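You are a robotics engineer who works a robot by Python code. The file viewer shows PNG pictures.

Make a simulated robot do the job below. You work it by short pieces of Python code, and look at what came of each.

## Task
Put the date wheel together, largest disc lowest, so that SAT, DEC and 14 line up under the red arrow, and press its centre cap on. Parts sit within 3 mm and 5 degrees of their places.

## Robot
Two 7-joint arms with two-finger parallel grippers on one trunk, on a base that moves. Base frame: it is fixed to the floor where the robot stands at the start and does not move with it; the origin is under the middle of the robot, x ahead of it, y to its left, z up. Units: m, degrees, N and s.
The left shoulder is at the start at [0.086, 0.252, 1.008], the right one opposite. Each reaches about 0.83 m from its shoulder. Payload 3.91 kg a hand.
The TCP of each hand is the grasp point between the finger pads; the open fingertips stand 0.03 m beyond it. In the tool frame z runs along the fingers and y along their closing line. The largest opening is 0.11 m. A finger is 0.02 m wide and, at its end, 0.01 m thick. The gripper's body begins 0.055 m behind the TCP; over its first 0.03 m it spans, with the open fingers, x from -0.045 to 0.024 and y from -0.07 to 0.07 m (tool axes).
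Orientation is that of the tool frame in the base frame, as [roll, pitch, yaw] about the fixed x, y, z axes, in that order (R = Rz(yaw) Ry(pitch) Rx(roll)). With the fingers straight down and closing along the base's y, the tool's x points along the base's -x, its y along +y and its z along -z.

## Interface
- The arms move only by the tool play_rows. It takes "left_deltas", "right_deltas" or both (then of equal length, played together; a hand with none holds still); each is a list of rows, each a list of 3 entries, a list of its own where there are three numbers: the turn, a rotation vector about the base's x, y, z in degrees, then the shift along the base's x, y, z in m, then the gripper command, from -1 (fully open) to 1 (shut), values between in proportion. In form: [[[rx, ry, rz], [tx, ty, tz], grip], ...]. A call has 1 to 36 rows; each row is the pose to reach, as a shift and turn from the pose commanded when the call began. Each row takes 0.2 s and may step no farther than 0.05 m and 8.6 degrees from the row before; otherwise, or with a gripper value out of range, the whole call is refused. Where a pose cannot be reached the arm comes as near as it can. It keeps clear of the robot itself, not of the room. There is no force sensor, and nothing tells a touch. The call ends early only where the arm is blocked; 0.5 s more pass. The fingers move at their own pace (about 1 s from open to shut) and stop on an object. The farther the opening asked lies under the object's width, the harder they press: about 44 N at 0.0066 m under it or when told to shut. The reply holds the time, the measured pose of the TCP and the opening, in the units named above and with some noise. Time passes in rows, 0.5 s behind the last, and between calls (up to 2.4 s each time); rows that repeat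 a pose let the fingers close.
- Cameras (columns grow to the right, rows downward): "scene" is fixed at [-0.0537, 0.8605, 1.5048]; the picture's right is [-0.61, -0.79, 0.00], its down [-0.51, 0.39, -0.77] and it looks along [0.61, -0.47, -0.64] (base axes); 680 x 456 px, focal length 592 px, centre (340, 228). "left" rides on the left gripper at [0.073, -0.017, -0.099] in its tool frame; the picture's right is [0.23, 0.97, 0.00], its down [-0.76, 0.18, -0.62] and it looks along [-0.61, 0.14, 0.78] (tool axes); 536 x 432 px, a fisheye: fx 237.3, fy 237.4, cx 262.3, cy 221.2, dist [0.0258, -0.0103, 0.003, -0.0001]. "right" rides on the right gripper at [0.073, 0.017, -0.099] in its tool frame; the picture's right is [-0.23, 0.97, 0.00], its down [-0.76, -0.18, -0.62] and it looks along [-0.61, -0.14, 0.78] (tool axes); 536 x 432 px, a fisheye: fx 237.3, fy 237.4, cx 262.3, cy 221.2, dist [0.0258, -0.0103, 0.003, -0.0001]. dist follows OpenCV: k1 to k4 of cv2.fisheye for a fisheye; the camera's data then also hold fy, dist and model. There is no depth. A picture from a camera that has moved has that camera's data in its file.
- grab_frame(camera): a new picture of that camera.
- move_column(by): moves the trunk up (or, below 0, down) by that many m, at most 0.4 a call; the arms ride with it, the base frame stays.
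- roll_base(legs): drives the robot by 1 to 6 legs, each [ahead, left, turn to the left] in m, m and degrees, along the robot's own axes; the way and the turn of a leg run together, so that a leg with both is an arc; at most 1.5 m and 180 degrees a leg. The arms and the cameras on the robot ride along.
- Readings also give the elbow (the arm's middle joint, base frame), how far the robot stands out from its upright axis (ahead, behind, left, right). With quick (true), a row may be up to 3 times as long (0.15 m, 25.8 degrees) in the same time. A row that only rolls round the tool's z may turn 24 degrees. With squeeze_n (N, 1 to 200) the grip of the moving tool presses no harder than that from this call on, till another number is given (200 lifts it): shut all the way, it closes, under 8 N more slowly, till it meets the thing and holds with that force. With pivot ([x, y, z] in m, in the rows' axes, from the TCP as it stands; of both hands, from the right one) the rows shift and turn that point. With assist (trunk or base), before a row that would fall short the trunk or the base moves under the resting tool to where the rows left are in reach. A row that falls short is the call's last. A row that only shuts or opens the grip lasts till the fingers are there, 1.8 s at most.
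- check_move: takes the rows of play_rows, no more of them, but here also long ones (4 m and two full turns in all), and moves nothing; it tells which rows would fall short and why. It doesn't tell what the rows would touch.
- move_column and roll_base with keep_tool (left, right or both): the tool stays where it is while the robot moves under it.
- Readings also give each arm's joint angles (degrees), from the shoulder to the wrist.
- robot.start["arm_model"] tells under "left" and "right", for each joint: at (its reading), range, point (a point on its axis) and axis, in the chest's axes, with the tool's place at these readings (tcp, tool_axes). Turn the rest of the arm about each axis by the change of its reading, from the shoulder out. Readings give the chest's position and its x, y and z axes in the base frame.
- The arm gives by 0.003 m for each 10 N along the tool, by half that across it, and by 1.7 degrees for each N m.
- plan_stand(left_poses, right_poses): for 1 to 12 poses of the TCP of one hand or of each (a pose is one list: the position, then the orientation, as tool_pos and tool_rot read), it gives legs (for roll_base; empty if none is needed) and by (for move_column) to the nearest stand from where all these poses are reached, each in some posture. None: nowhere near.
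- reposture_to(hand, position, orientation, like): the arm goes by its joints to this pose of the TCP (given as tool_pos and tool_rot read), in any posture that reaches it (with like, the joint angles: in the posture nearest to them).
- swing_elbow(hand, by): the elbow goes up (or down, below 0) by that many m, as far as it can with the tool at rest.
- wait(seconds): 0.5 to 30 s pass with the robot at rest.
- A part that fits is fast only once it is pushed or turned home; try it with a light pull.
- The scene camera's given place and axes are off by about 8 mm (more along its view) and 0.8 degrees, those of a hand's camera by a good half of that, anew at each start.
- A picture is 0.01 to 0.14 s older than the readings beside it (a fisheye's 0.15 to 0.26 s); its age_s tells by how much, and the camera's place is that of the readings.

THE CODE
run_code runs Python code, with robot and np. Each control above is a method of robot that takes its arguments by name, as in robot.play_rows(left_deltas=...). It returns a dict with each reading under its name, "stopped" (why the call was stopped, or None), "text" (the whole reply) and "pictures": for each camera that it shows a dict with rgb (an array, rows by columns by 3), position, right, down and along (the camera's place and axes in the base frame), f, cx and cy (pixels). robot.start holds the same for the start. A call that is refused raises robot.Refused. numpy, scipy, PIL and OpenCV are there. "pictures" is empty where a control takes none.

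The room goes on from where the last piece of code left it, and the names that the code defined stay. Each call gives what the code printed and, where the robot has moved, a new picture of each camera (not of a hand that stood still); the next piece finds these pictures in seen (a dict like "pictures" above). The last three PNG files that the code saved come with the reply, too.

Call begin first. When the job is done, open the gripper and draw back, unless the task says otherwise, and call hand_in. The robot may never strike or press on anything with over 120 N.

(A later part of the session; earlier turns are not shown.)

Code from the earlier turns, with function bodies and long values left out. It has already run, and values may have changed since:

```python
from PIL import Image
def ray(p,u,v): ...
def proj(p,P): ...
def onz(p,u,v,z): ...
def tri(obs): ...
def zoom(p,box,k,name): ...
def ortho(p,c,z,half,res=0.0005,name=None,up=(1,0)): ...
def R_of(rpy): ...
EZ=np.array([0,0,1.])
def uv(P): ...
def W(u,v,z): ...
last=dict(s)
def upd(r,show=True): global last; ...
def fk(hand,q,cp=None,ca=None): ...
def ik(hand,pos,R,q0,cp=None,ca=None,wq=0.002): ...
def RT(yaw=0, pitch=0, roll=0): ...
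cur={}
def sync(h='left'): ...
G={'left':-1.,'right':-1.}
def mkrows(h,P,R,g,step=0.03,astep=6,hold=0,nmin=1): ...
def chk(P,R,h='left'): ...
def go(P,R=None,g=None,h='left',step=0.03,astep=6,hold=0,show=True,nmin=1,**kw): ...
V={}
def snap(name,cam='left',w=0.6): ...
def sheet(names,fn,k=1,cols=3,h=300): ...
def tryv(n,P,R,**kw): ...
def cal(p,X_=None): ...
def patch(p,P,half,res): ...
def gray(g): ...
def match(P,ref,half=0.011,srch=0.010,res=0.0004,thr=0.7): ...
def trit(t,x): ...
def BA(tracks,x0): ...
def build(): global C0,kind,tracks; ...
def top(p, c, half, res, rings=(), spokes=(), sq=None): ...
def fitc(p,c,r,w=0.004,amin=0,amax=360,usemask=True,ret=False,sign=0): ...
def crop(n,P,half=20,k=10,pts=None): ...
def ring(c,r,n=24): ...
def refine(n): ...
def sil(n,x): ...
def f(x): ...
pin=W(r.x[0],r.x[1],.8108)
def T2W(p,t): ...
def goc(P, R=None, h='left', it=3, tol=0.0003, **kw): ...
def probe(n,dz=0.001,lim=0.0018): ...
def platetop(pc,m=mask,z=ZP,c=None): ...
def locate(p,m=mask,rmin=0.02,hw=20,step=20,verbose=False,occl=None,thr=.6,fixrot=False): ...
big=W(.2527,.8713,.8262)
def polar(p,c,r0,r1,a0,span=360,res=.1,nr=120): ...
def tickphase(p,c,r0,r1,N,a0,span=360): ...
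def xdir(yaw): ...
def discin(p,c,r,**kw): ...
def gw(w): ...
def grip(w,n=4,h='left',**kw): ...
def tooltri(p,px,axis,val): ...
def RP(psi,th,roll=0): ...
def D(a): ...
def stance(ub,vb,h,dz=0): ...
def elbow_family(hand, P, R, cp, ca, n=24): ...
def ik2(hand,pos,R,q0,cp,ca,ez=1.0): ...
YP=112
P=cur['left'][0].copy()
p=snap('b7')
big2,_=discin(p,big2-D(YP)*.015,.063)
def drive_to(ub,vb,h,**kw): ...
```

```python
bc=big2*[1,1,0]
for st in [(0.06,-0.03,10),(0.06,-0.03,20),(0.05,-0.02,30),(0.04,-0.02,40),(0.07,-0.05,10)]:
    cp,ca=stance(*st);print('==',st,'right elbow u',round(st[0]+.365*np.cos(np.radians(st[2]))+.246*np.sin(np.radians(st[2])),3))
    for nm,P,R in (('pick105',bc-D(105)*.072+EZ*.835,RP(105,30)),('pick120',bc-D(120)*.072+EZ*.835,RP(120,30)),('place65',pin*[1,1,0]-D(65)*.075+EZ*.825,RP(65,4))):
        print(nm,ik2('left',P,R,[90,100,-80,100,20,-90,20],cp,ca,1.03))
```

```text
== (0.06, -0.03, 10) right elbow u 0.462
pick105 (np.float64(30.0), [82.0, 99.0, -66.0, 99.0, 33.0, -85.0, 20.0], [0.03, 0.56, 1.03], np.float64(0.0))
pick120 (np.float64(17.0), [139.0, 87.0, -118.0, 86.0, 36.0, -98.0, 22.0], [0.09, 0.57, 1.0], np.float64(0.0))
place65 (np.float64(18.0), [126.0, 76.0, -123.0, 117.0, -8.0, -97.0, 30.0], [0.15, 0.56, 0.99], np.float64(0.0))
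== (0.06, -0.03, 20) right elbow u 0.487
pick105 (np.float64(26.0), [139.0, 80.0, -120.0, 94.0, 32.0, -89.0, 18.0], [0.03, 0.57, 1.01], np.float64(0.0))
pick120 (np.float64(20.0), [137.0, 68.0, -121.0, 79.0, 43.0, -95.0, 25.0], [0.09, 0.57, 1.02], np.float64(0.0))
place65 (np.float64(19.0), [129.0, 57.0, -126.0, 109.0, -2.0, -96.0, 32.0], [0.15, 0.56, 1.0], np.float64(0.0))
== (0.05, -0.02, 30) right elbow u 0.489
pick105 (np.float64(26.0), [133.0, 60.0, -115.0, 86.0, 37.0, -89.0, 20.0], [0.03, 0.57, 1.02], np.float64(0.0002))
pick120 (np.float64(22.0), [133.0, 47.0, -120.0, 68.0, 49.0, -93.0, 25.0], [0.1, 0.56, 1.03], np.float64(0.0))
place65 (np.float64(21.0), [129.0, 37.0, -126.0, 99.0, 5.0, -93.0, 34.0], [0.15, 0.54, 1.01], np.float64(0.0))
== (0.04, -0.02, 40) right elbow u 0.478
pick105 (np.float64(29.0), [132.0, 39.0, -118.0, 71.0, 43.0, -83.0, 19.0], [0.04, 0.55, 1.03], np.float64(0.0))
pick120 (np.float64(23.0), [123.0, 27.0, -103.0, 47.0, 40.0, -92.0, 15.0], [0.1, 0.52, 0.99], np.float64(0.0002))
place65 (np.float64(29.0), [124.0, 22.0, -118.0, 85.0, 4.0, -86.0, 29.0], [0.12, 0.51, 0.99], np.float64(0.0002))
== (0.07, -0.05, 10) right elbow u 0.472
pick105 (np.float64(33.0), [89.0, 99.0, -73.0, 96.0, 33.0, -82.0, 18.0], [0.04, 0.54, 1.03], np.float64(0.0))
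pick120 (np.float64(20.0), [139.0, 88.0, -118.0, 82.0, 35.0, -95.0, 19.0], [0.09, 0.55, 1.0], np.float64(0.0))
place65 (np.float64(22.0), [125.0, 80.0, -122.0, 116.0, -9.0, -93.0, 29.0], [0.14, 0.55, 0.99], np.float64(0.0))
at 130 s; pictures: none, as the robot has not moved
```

```python
drive_to(.05,-.03,25,keep_tool='left')
PS=112
P=bc-D(PS)*.12+EZ*.90
chk(P,RP(PS,32))
go(P,RP(PS,32))
p=snap('e0');discin(p,big2,.063)
```

```text
stopped None | {'left_tool_pos': [0.5013, 0.6111, 0.9506], 'left_tool_rot': [151.1, 1.4, 174.8], 'left_grip_width': 0.0292, 'left_joint angles': [97.9, 67.0, -34.4, 87.2, 44.4, -115.2, -12.8], 'left_elbow': [0.2159, 0.5229, 0.9719], 'right_tool_pos': [0.3965, 0.01, 1.1449], 'right_elbow': [0.4192, -0.2639, 1.1948], 'robot x, y, heading': [0.0328, -0.0454, 4.3], 'stands out': [0.557, 0.319, 0.653, 0.321], 'chest position': [0.1025, -0.0371, 1.0269]}
base uv [ 0.0463 -0.0314] tcp [0.2621 0.7457 0.9506] r elbow [ 0.4842 -0.1046  1.1948]
every row is in reach
uvz [0.2989 0.7517 0.9005] err mm [-0.3 -0.1  0.5] deg [-0.   0.1 -0.3] w 0.0292 q [94.4, 60.1, -49.3, 88.9, 14.1, -113.0, -1.5] elb [0.06 0.56 0.94] chestz 1.0269
disc [0.2545 0.8625 0.8262] r 0.0633 res 0.39 n 120 in tool [-0.0001  0.0002  0.1406]
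at 139 s; pictures: scene, right, left
```

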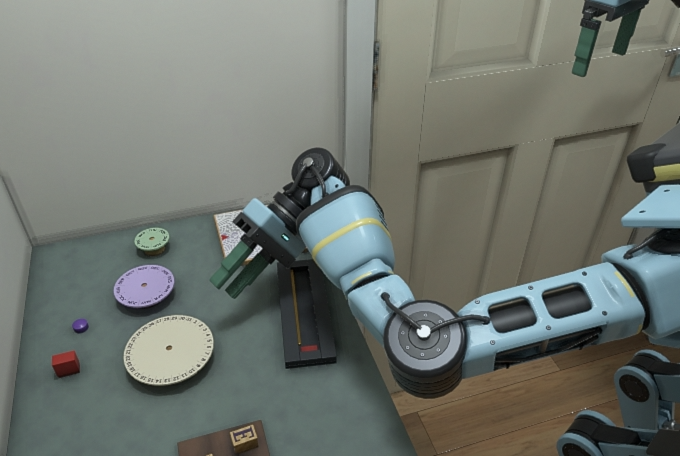

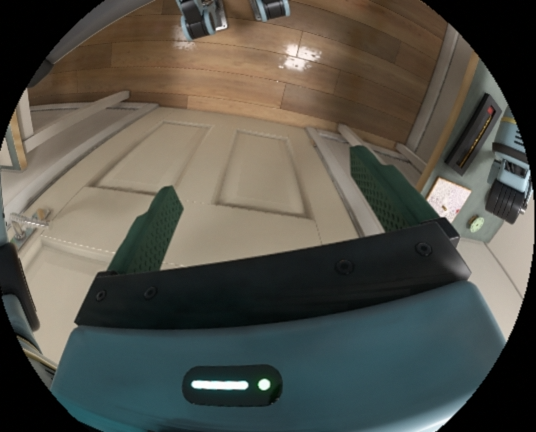

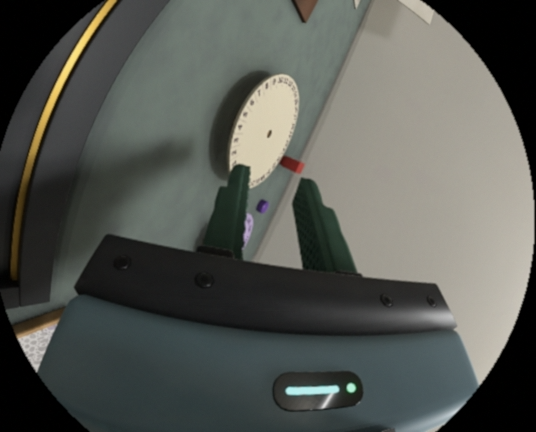

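```python
r=upd(robot.swing_elbow(hand='left',by=0.12))
RB=.063;TB=.003;ZB=.8232
def pinchpose(th,w,L,dz=0,c=0,psi=None,ctr=None):
    psi=PS if psi is None else psi;ctr=bc if ctr is None else ctr
    R=RP(psi,th);a=R.apply([0,0,1]);n=R.apply([0,1,0])
    rim=ctr-D(psi)*RB+EZ*(ZB+dz)
    return rim+(w/2-c)*n+(L-.030)*a,R
P,R=pinchpose(30,.021,-.03,c=.003)
print(uv(P));chk(P,R)
go(P,R,g=gw(.022),step=.012)
p=snap('e1')
def rot_view(p,box,k,ang,fn):
    im=Image.fromarray(p['rgb']).crop(box);im=im.resize((im.width*k,im.height*k),Image.LANCZOS).rotate(ang,expand=True);im.save(fn)
rot_view(p,(160,20,380,290),5,90,'a.png')
```

```text
stopped None | {'left_tool_pos': [0.5379, 0.6046, 0.9001], 'left_tool_rot': [122.0, -0.1, -178.2], 'left_grip_width': 0.0292, 'left_joint angles': [140.9, 63.0, -116.2, 88.6, 43.8, -100.8, 20.7], 'left_elbow': [0.2483, 0.5117, 1.0582], 'right_tool_pos': [0.3963, 0.0102, 1.1452], 'right_elbow': [0.4237, -0.2624, 1.1942], 'robot x, y, heading': [0.0329, -0.0453, 4.3], 'stands out': [0.596, 0.318, 0.645, 0.321], 'chest position': [0.1017, -0.037, 1.0318]}
[0.2959 0.7599 0.8597]
every row is in reach
uvz [0.295  0.7601 0.859 ] err mm [-0.9  0.2 -0.7] deg [ 0.1  0.2 -0.1] w 0.0225 q [135.5, 62.4, -117.0, 86.9, 40.9, -97.8, 24.5] elb [0.07 0.57 1.04] chestz 1.0318
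at 143 s; pictures: scene, left, a.png
```

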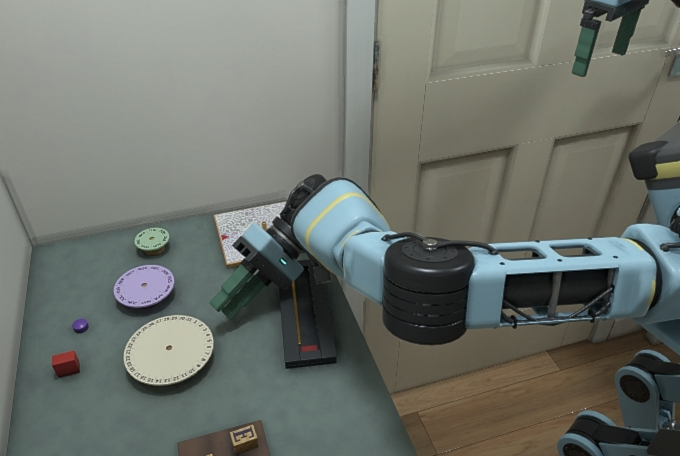

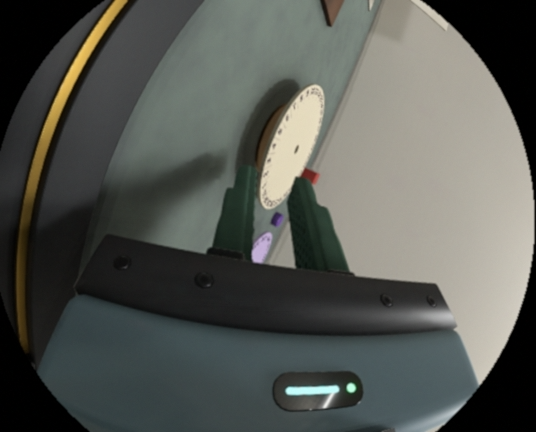

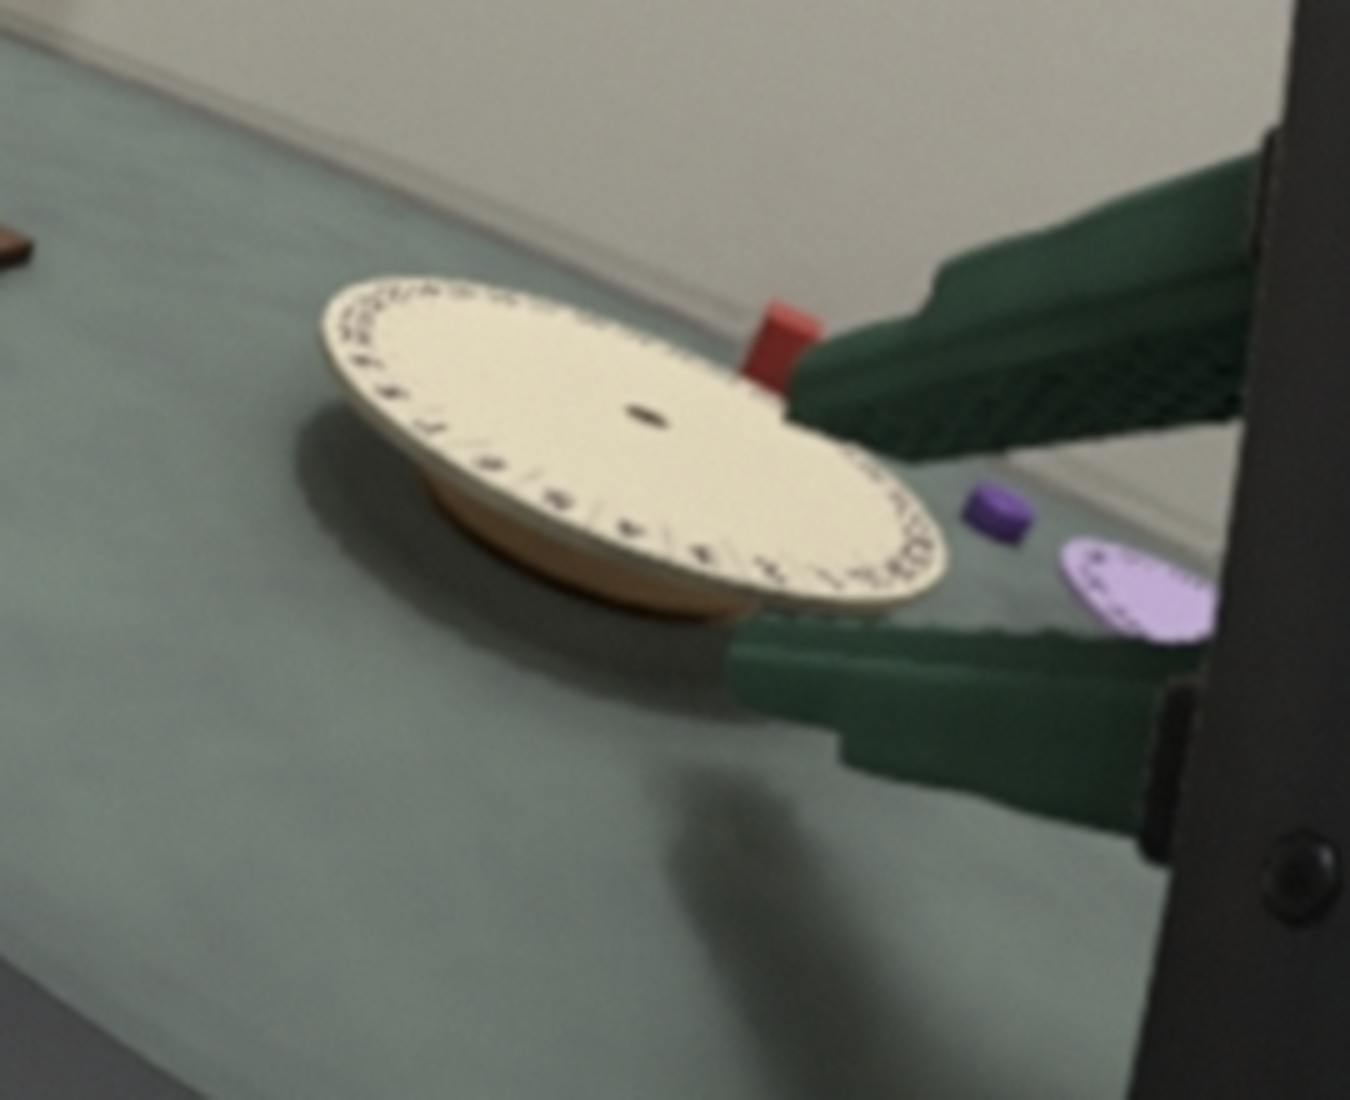

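```python
def overlay(p,box,k,sets,ang=0,fn=None):
    pc=cal(p) if p.get('model')=='fisheye' and not p.get('done') else p
    im=Image.fromarray(p['rgb']).crop(box);o=np.array(im.resize((im.width*k,im.height*k),Image.LANCZOS))
    for pts,col in sets:
        for w in proj(pc,pts):
            x=int(round((w[0]-box[0]+.5)*k));y=int(round((w[1]-box[1]+.5)*k))
            if 1<=x<o.shape[1]-1 and 1<=y<o.shape[0]-1:o[y-1:y+1,x-1:x+1]=col
    o=np.array(Image.fromarray(o).rotate(ang,expand=True))
    if fn:Image.fromarray(o).save(fn)
    return o
p=V['e1']
overlay(p,(200,60,350,240),8,[(ring(big2,.063,90),(255,0,0)),(ring(big2-EZ*.003,.063,90),(0,0,255)),(ring(big*[1,1,0]+EZ*.8008,.038,60),(0,255,255))],90,'a.png')
# tray corners
for nm,obs in (('far+u top',[('c1',304,71),('c2',209,114),('c7',328,130),('d0',174,77)]),('near+u top',[('c1',200,37),('c7',322,36)])):
    P,e=tri([(cal(V[n]),a,b) for n,a,b in obs]);print(nm,uv(P),e)
Image.fromarray(np.hstack([top(V['c7'],W(.3,.66,.815),.13,.0004),top(V['d1'],W(.3,.66,.815),.13,.0004)])).save('b.png')
```

```text
far+u top [0.3925 0.6761 0.8103] [array([-0.9, -0.7]), array([-2.1, -4.5]), array([-2.2,  1.2]), array([-2.1,  2. ])]
near+u top [0.3821 0.6017 0.8187] [array([-1.3, -1.7]), array([-1.2,  1.6])]
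at 143 s; pictures: a.png, b.png
```

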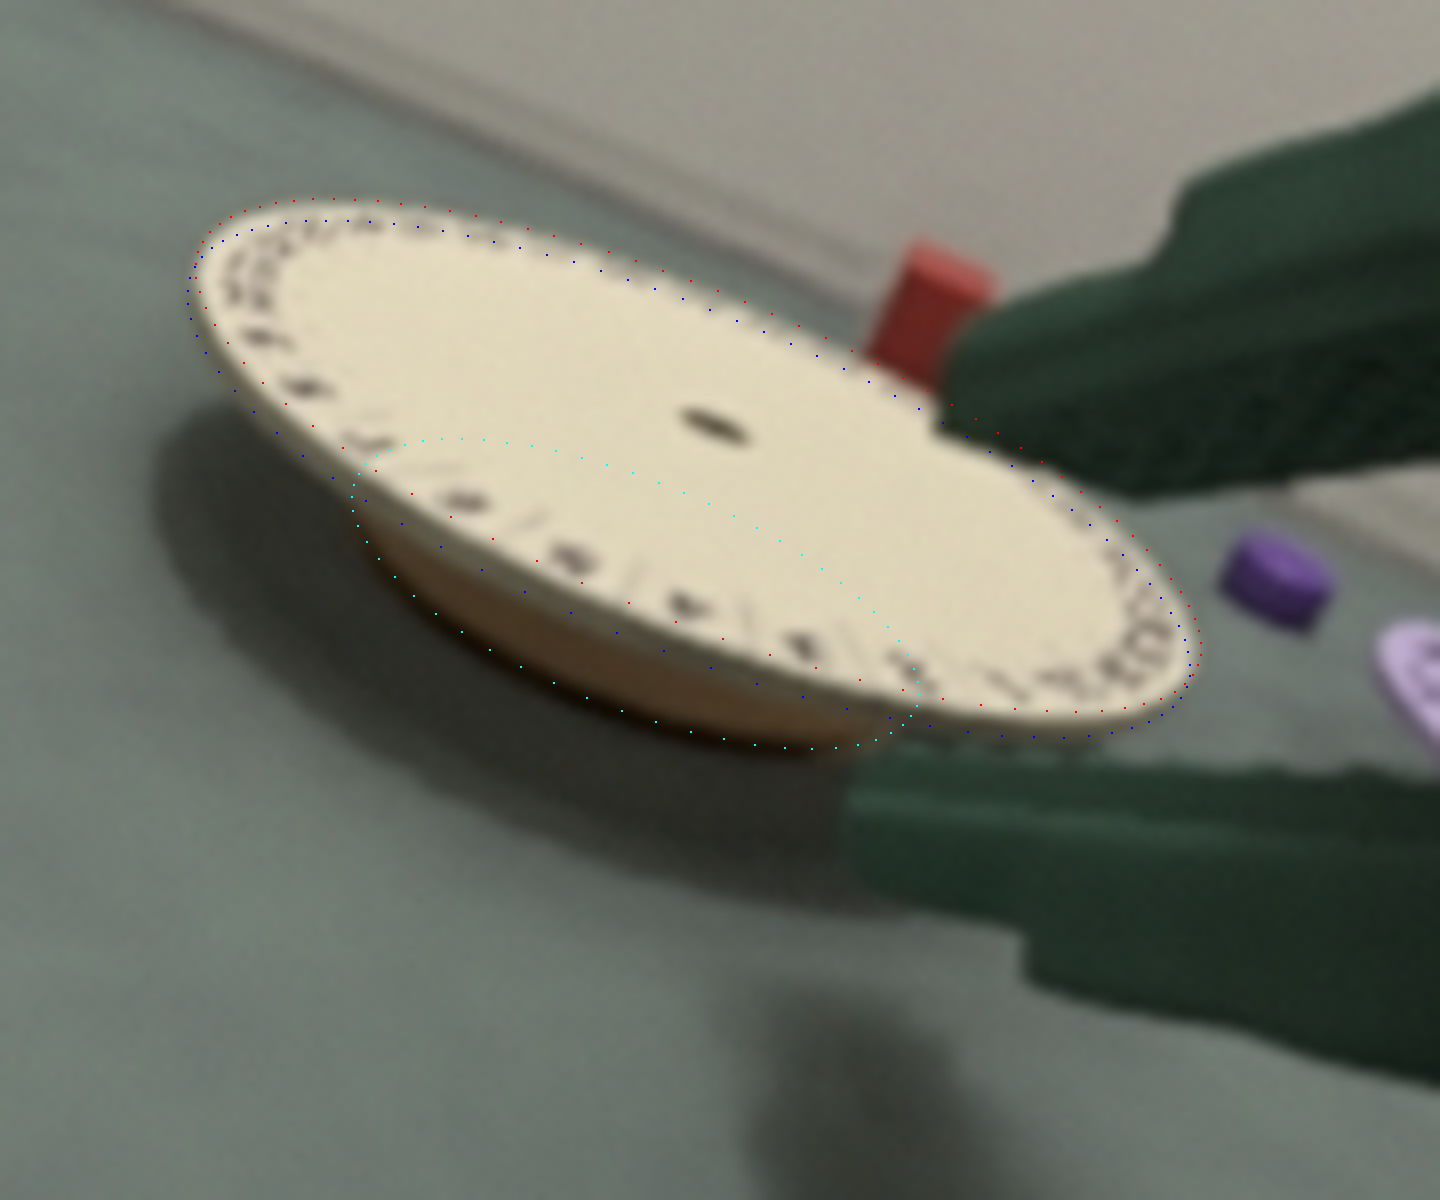

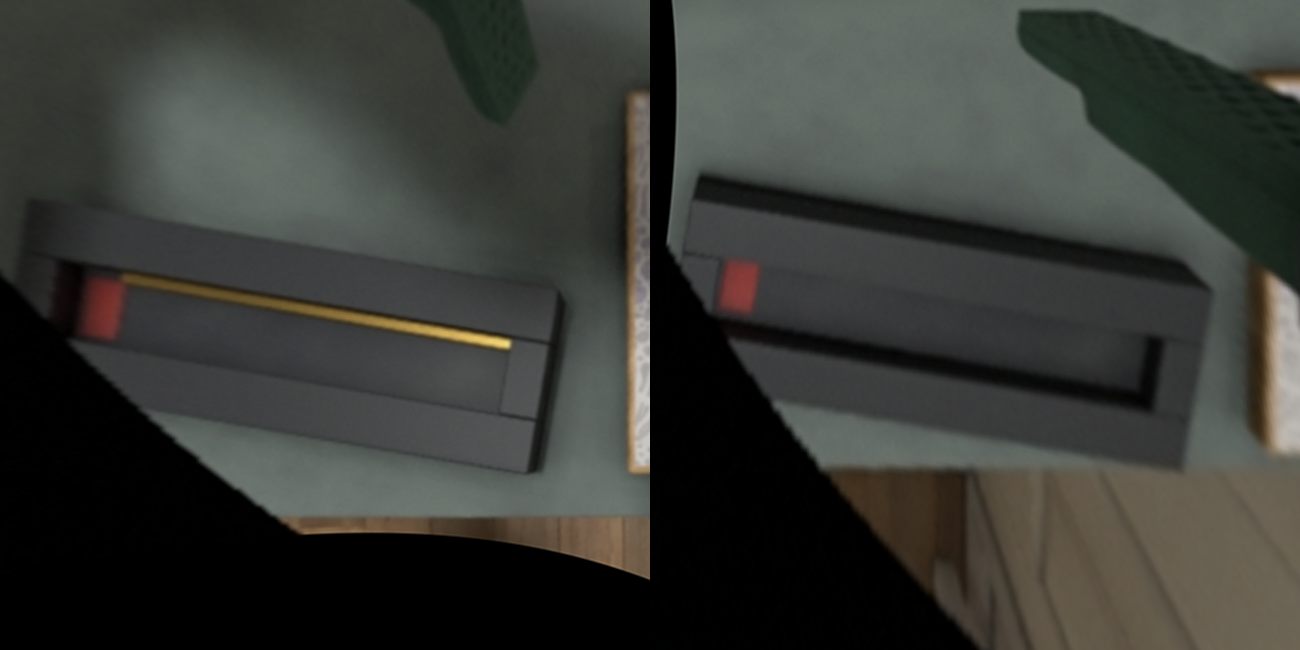

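```python
P,R=pinchpose(30,.0225,-.004,c=.0035);go(P,R,step=.005,hold=1)
p=snap('e2')
a=overlay(p,(200,50,350,240),5,[(ring(big2,.063,90),(255,0,0)),(ring(big2-EZ*.003,.063,90),(0,0,255))],90)
P,R=pinchpose(30,.0225,.010,c=.003);go(P,R,step=.003,hold=1)
p=snap('e3')
b=overlay(p,(200,50,350,240),5,[(ring(big2,.063,90),(255,0,0)),(ring(big2-EZ*.003,.063,90),(0,0,255))],90)
Image.fromarray(np.hstack([a,b])).save('a.png')
```

```text
uvz [0.2854 0.7799 0.8457] err mm [-2.1 -1.  -1.2] deg [-0.   0.2 -0.1] w 0.0225 q [133.6, 63.0, -117.0, 83.3, 39.9, -93.9, 23.4] elb [0.06 0.57 1.03] chestz 1.0318
uvz [0.2831 0.7919 0.8414] err mm [ 0.3 -0.5  1.1] deg [-0.   0.2 -0.2] w 0.0225 q [132.6, 63.0, -116.9, 81.1, 39.5, -91.8, 22.7] elb [0.06 0.57 1.03] chestz 1.0318
at 147 s; pictures: scene, left, a.png
```

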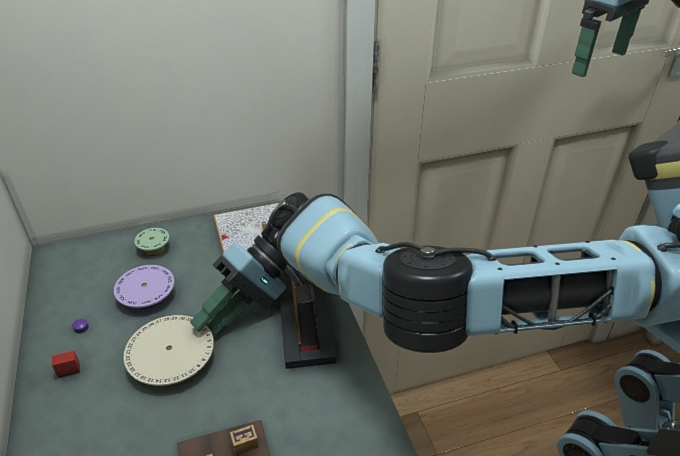

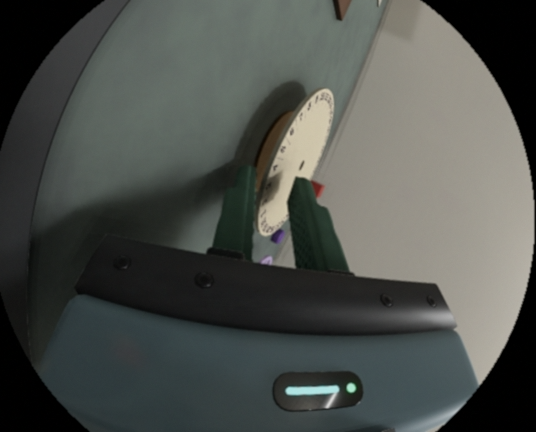

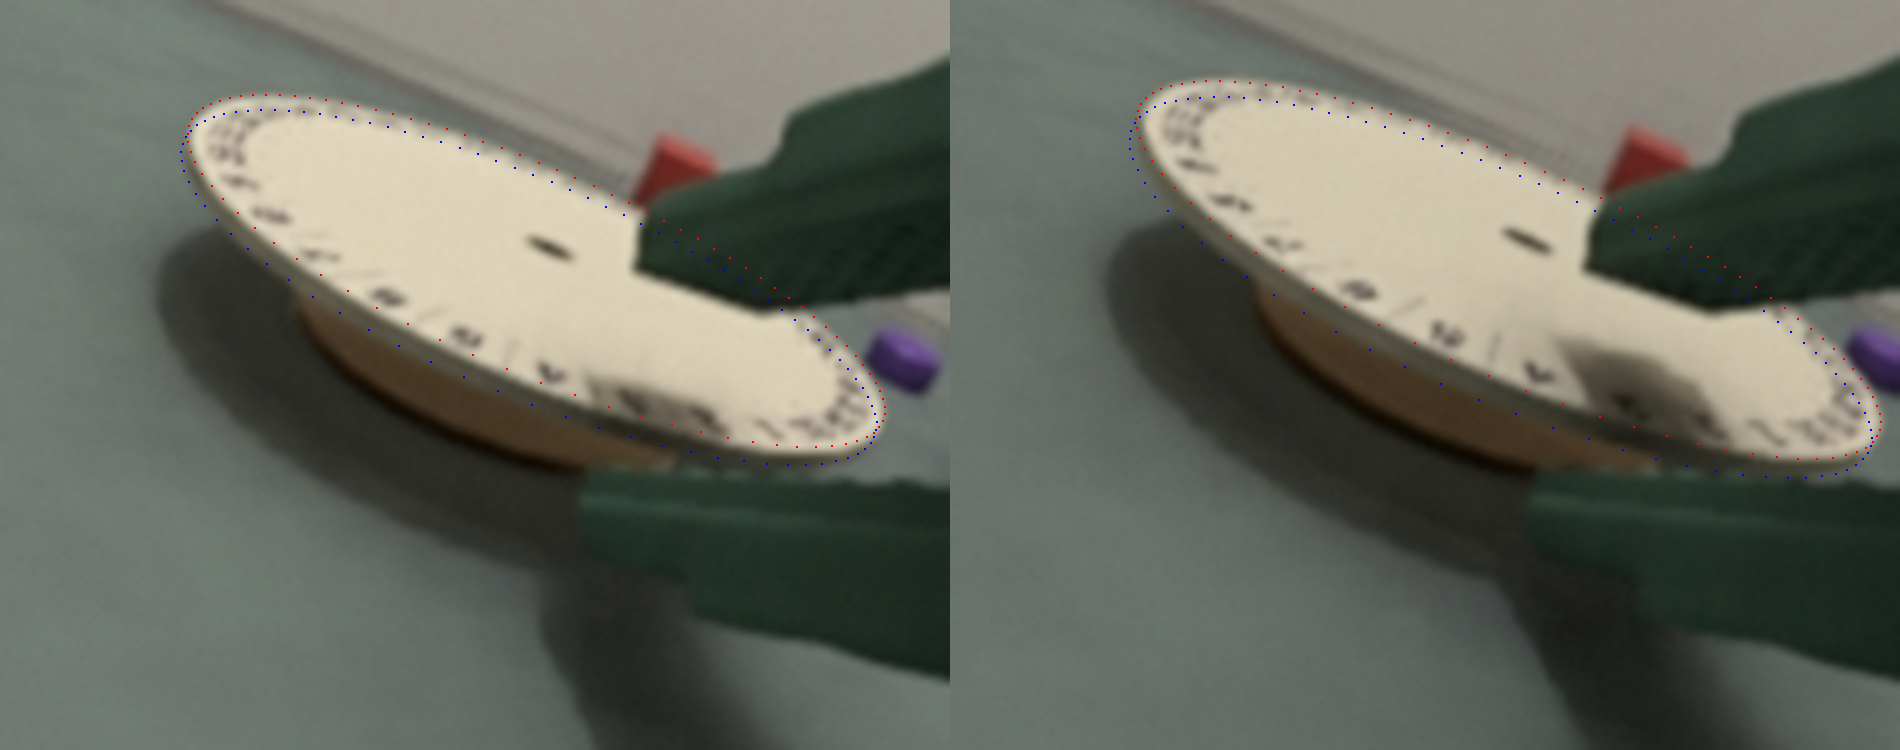

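```python
def path(poses,h='left',hold=1,**kw):
    p0,R0=cur[h];rows=[[(R*R0.inv()).as_rotvec(degrees=True).tolist(),(np.array(P)-p0).tolist(),float(g)] for P,R,g in poses]
    rows+=[rows[-1]]*hold
    t=robot.check_move(**{h+'_deltas':rows})['text']
    assert 'every row' in t,t
    r=robot.play_rows(**{h+'_deltas':rows},**kw);upd(r,False);P,R,G[h]=poses[-1]
    e=np.array(r[h+'_tool_pos'])-P
    if r['stopped'] or np.linalg.norm(e)>.01: print('!!',r['text']);sync(h)
    else:cur[h]=(np.array(P),R)
    print('uvz',uv(r[h+'_tool_pos']),'err',(uv(e)*1000).round(1),(R_of(r[h+'_tool_rot'])*R.inv()).as_rotvec(degrees=True).round(1),'w',r[h+'_grip_width'],'q',r[h+'_joint angles'],'elb',uv(r[h+'_elbow']).round(2))
    return r
L=.018
P,R=pinchpose(30,.0225,L,c=.0015);go(P,R,step=.002,hold=1)
def stage(t,w=.0225):
    dz=.027*t;phi=np.arcsin(dz/.093)
    P,R=pinchpose(30-12*t,w,L,dz=dz,c=.0015*(1-min(1,t*4)))
    return P+D(PS)*.093*(1-np.cos(phi)),R,gw(w-.0005)
path([stage(t) for t in np.linspace(0,.5,13)[1:]])
p=snap('e4');rot_view(p,(200,50,350,260),6,90,'a.png')
```

```text
uvz [0.2799 0.8009 0.838 ] err mm [0.  1.5 0.4] deg [-0.   0.2 -0.1] w 0.0225 q [132.1, 63.1, -116.7, 79.6, 39.3, -90.4, 22.1] elb [0.06 0.57 1.03] chestz 1.0318
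uvz [0.2784 0.7993 0.8516] err [-1.5 -0.3 -0.3] [ 0.1  0.2 -0.2] w 0.0225 q [131.2, 62.4, -117.9, 80.4, 34.3, -93.0, 24.2] elb [0.06 0.57 1.03]
at 152 s; pictures: scene, left, a.png
```

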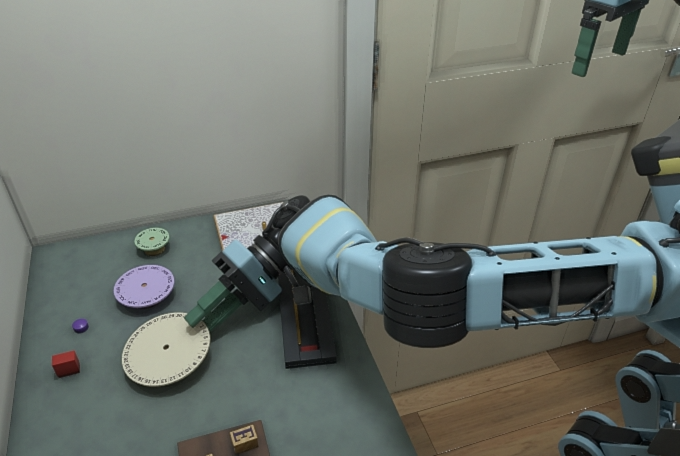

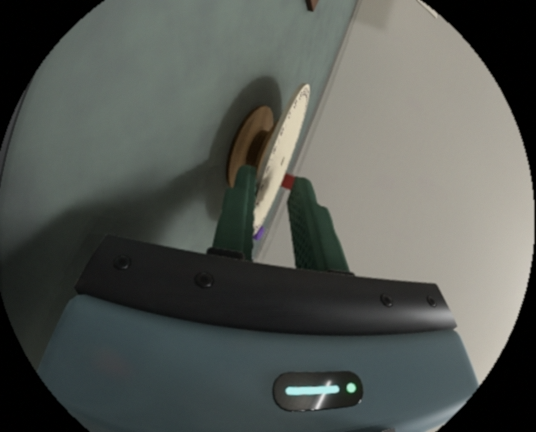

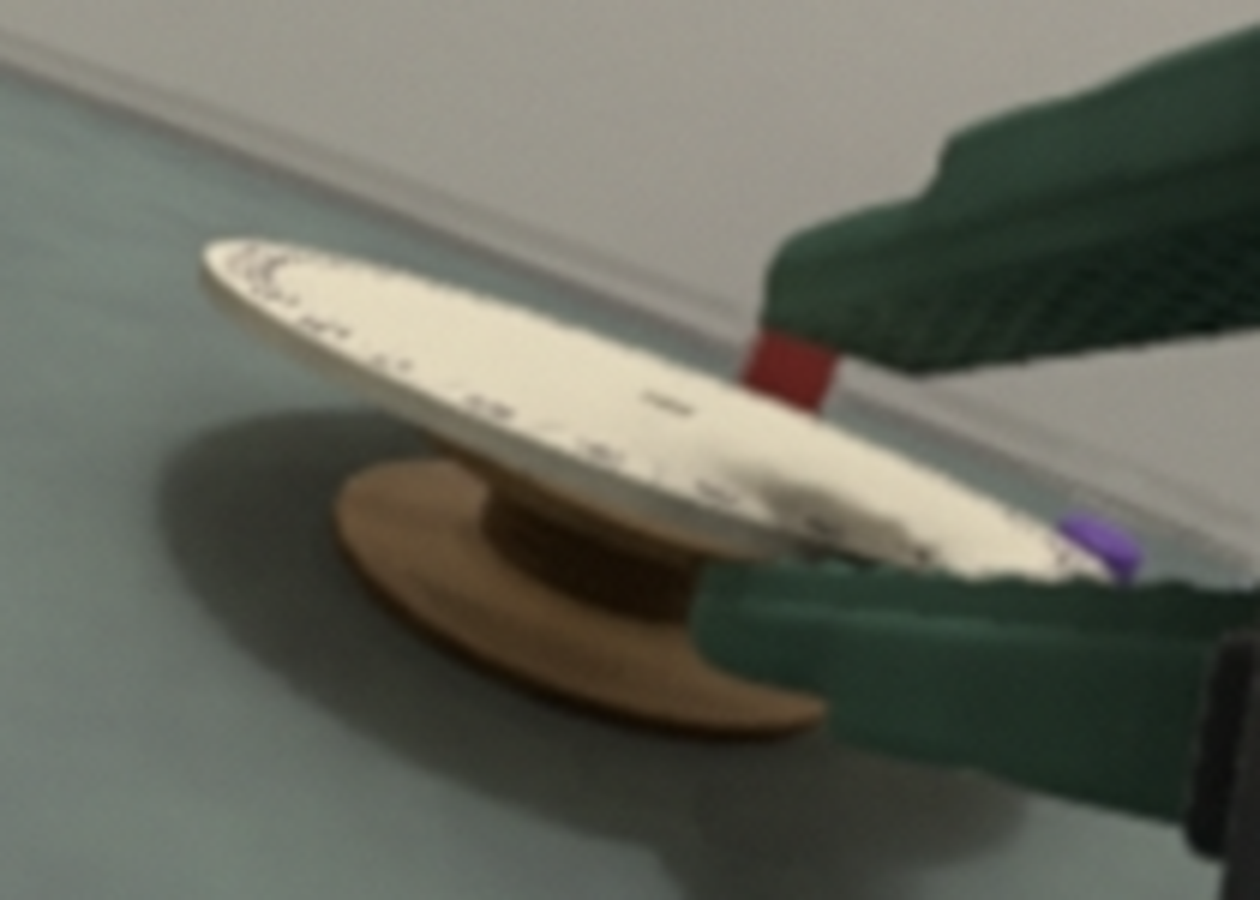

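```python
def stage2(t):
    dz=.0135+(.0245-.0135)*t;phi=np.arcsin(dz/.088);w=.0225+(.0105-.0225)*min(1,max(0,(t-.3)/.5))
    P,R=pinchpose(24-6*t,w,L,dz=dz)
    return P+D(PS)*.088*(1-np.cos(phi)),R,gw(w-.0003)
path([stage2(t) for t in np.linspace(0,1,21)[1:]])
p=snap('e5');rot_view(p,(200,50,350,260),6,90,'a.png')
```

```text
uvz [0.2795 0.7991 0.8564] err [-0.8  0.3 -0. ] [-0.4 -0.1 -0.1] w 0.0109 q [130.3, 61.3, -118.9, 80.7, 29.8, -95.6, 26.3] elb [0.07 0.56 1.03]
at 157 s; pictures: scene, left, a.png
```

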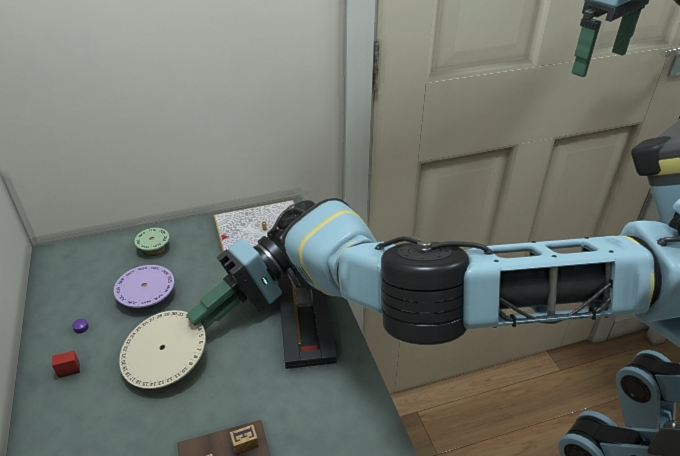

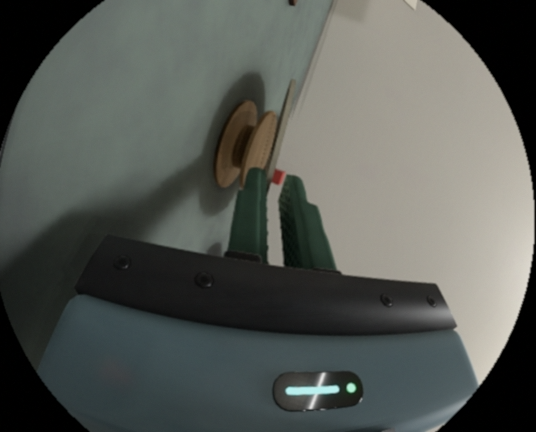

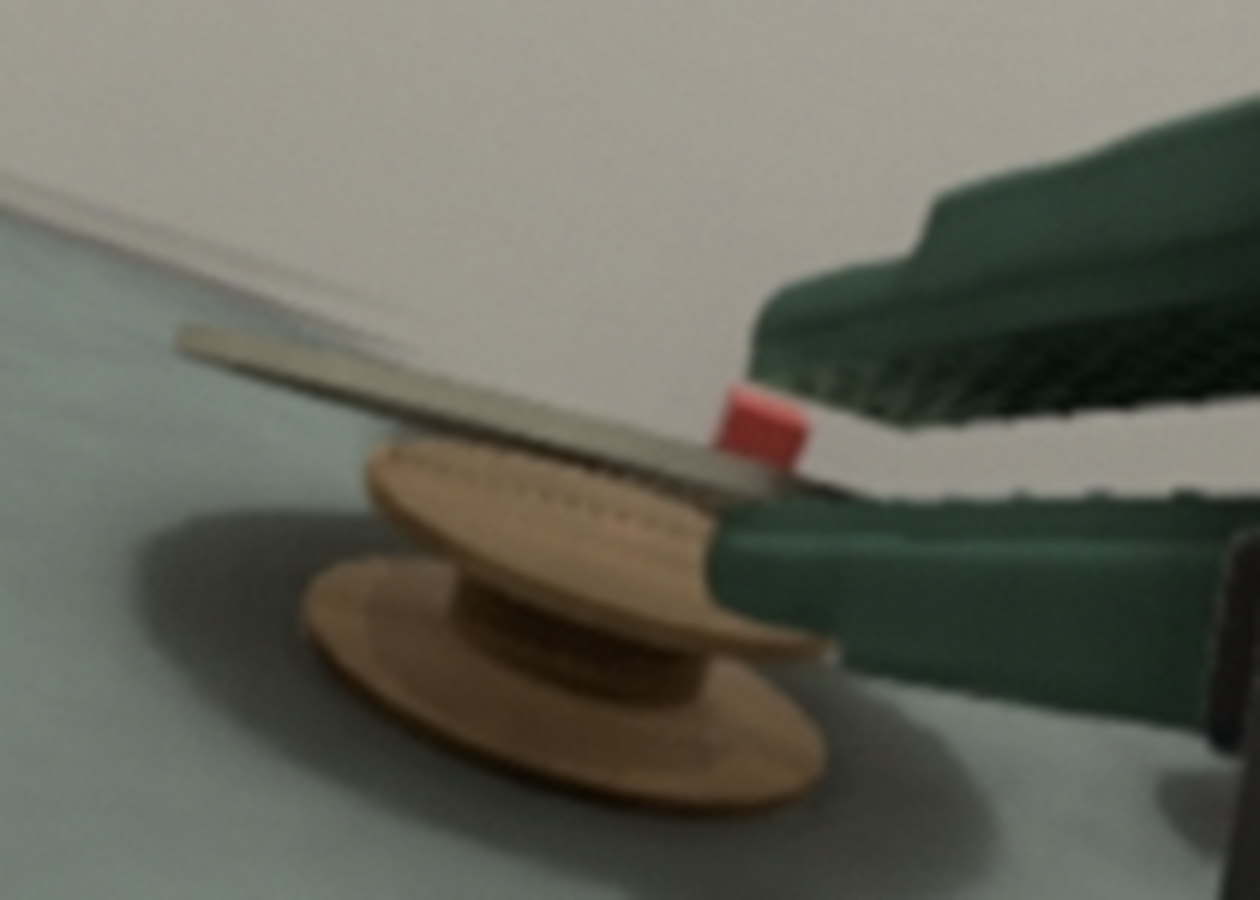

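```python
go(cur['left'][0]+EZ*.002,hold=1)
grip(0.0004,n=6,squeeze_n=25)
p=snap('e6');print(last['left_grip_width'],uv(last['left_tool_pos']));rot_view(p,(200,50,350,260),6,90,'a.png')
```

```text
uvz [0.2784 0.7987 0.8588] err mm [-1.8 -0.1  0.4] deg [-0.4 -0.1 -0. ] w 0.0109 q [130.5, 61.6, -118.8, 80.9, 29.7, -95.7, 26.1] elb [0.07 0.56 1.03] chestz 1.0373
width 0.002 None
0.002 [0.2804 0.7987 0.8587]
at 160 s; pictures: scene, left, a.png
```

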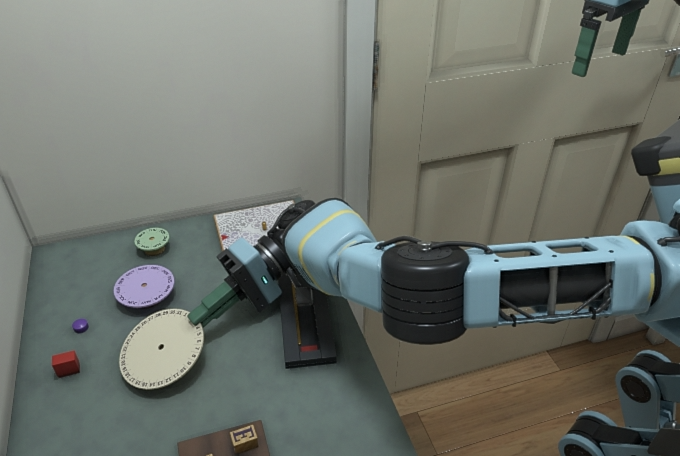

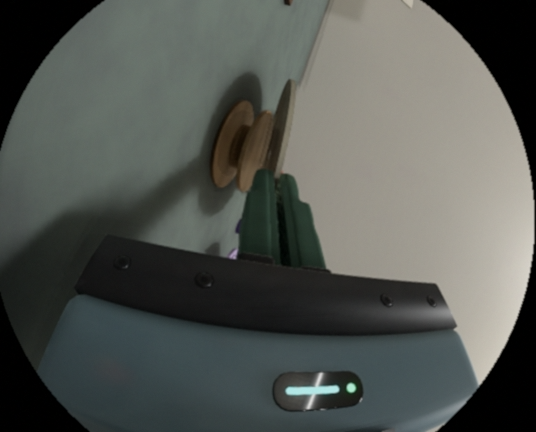

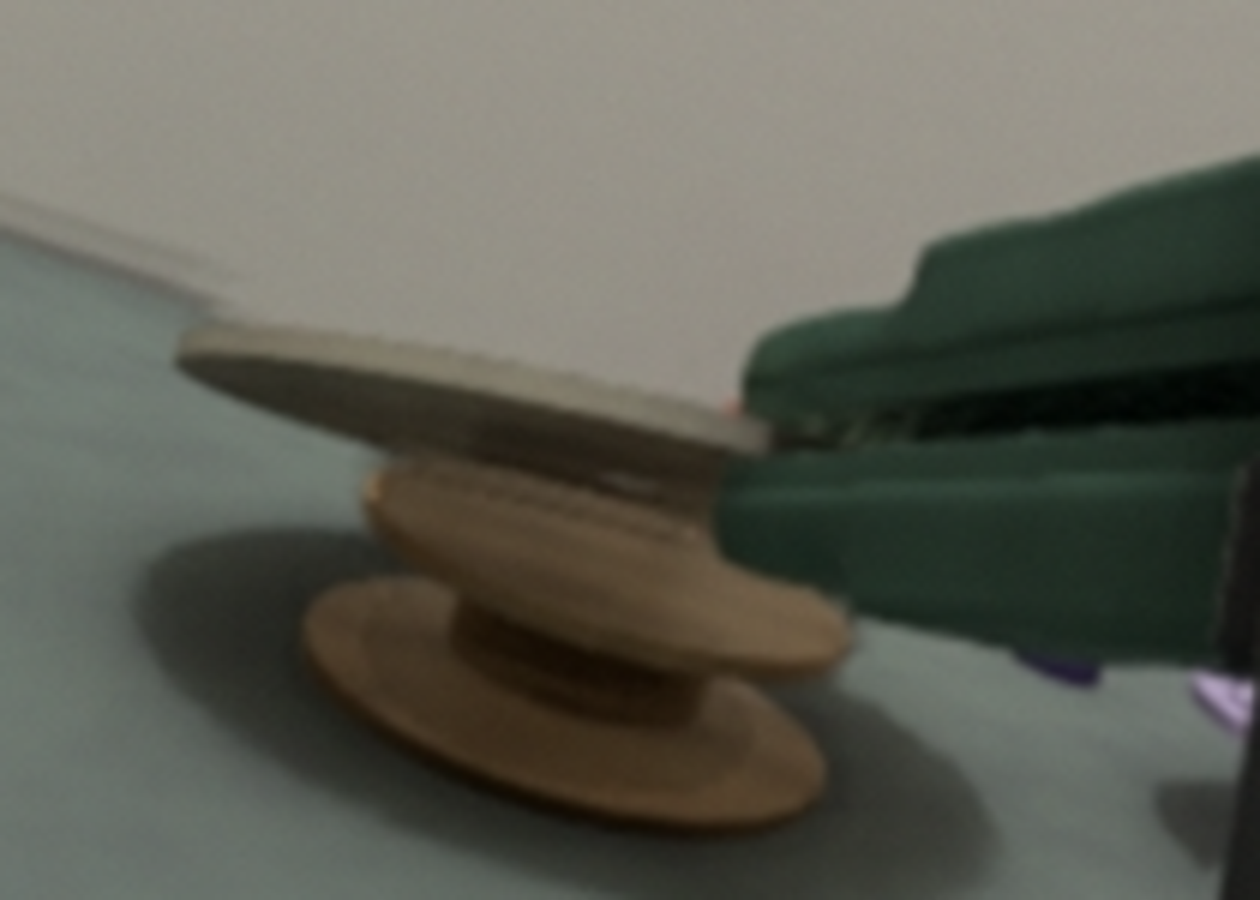

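```python
go(cur['left'][0]+EZ*.01,step=.003,hold=1)
a=snap('e7');b=snap('e8',w=6);print(last['left_grip_width'])
def rv(p,box=(220,60,330,220),k=6):
    im=Image.fromarray(p['rgb']).crop(box);return np.array(im.resize((im.width*k,im.height*k),Image.LANCZOS).rotate(90,expand=True))
Image.fromarray(np.hstack([rv(a),rv(b)])).save('a.png')
zoom(robot.grab_frame(camera='scene')['pictures']['scene'],(100,280,260,410),8,'b.png')
```

```text
uvz [0.2804 0.7986 0.8687] err mm [ 0.1 -0.2  0.3] deg [-0.2  0.3 -0.3] w 0.002 q [131.5, 61.9, -118.4, 81.4, 29.4, -96.5, 24.6] elb [0.07 0.56 1.04] chestz 1.0373
0.002
at 168 s; pictures: scene, left, a.png, b.png
```

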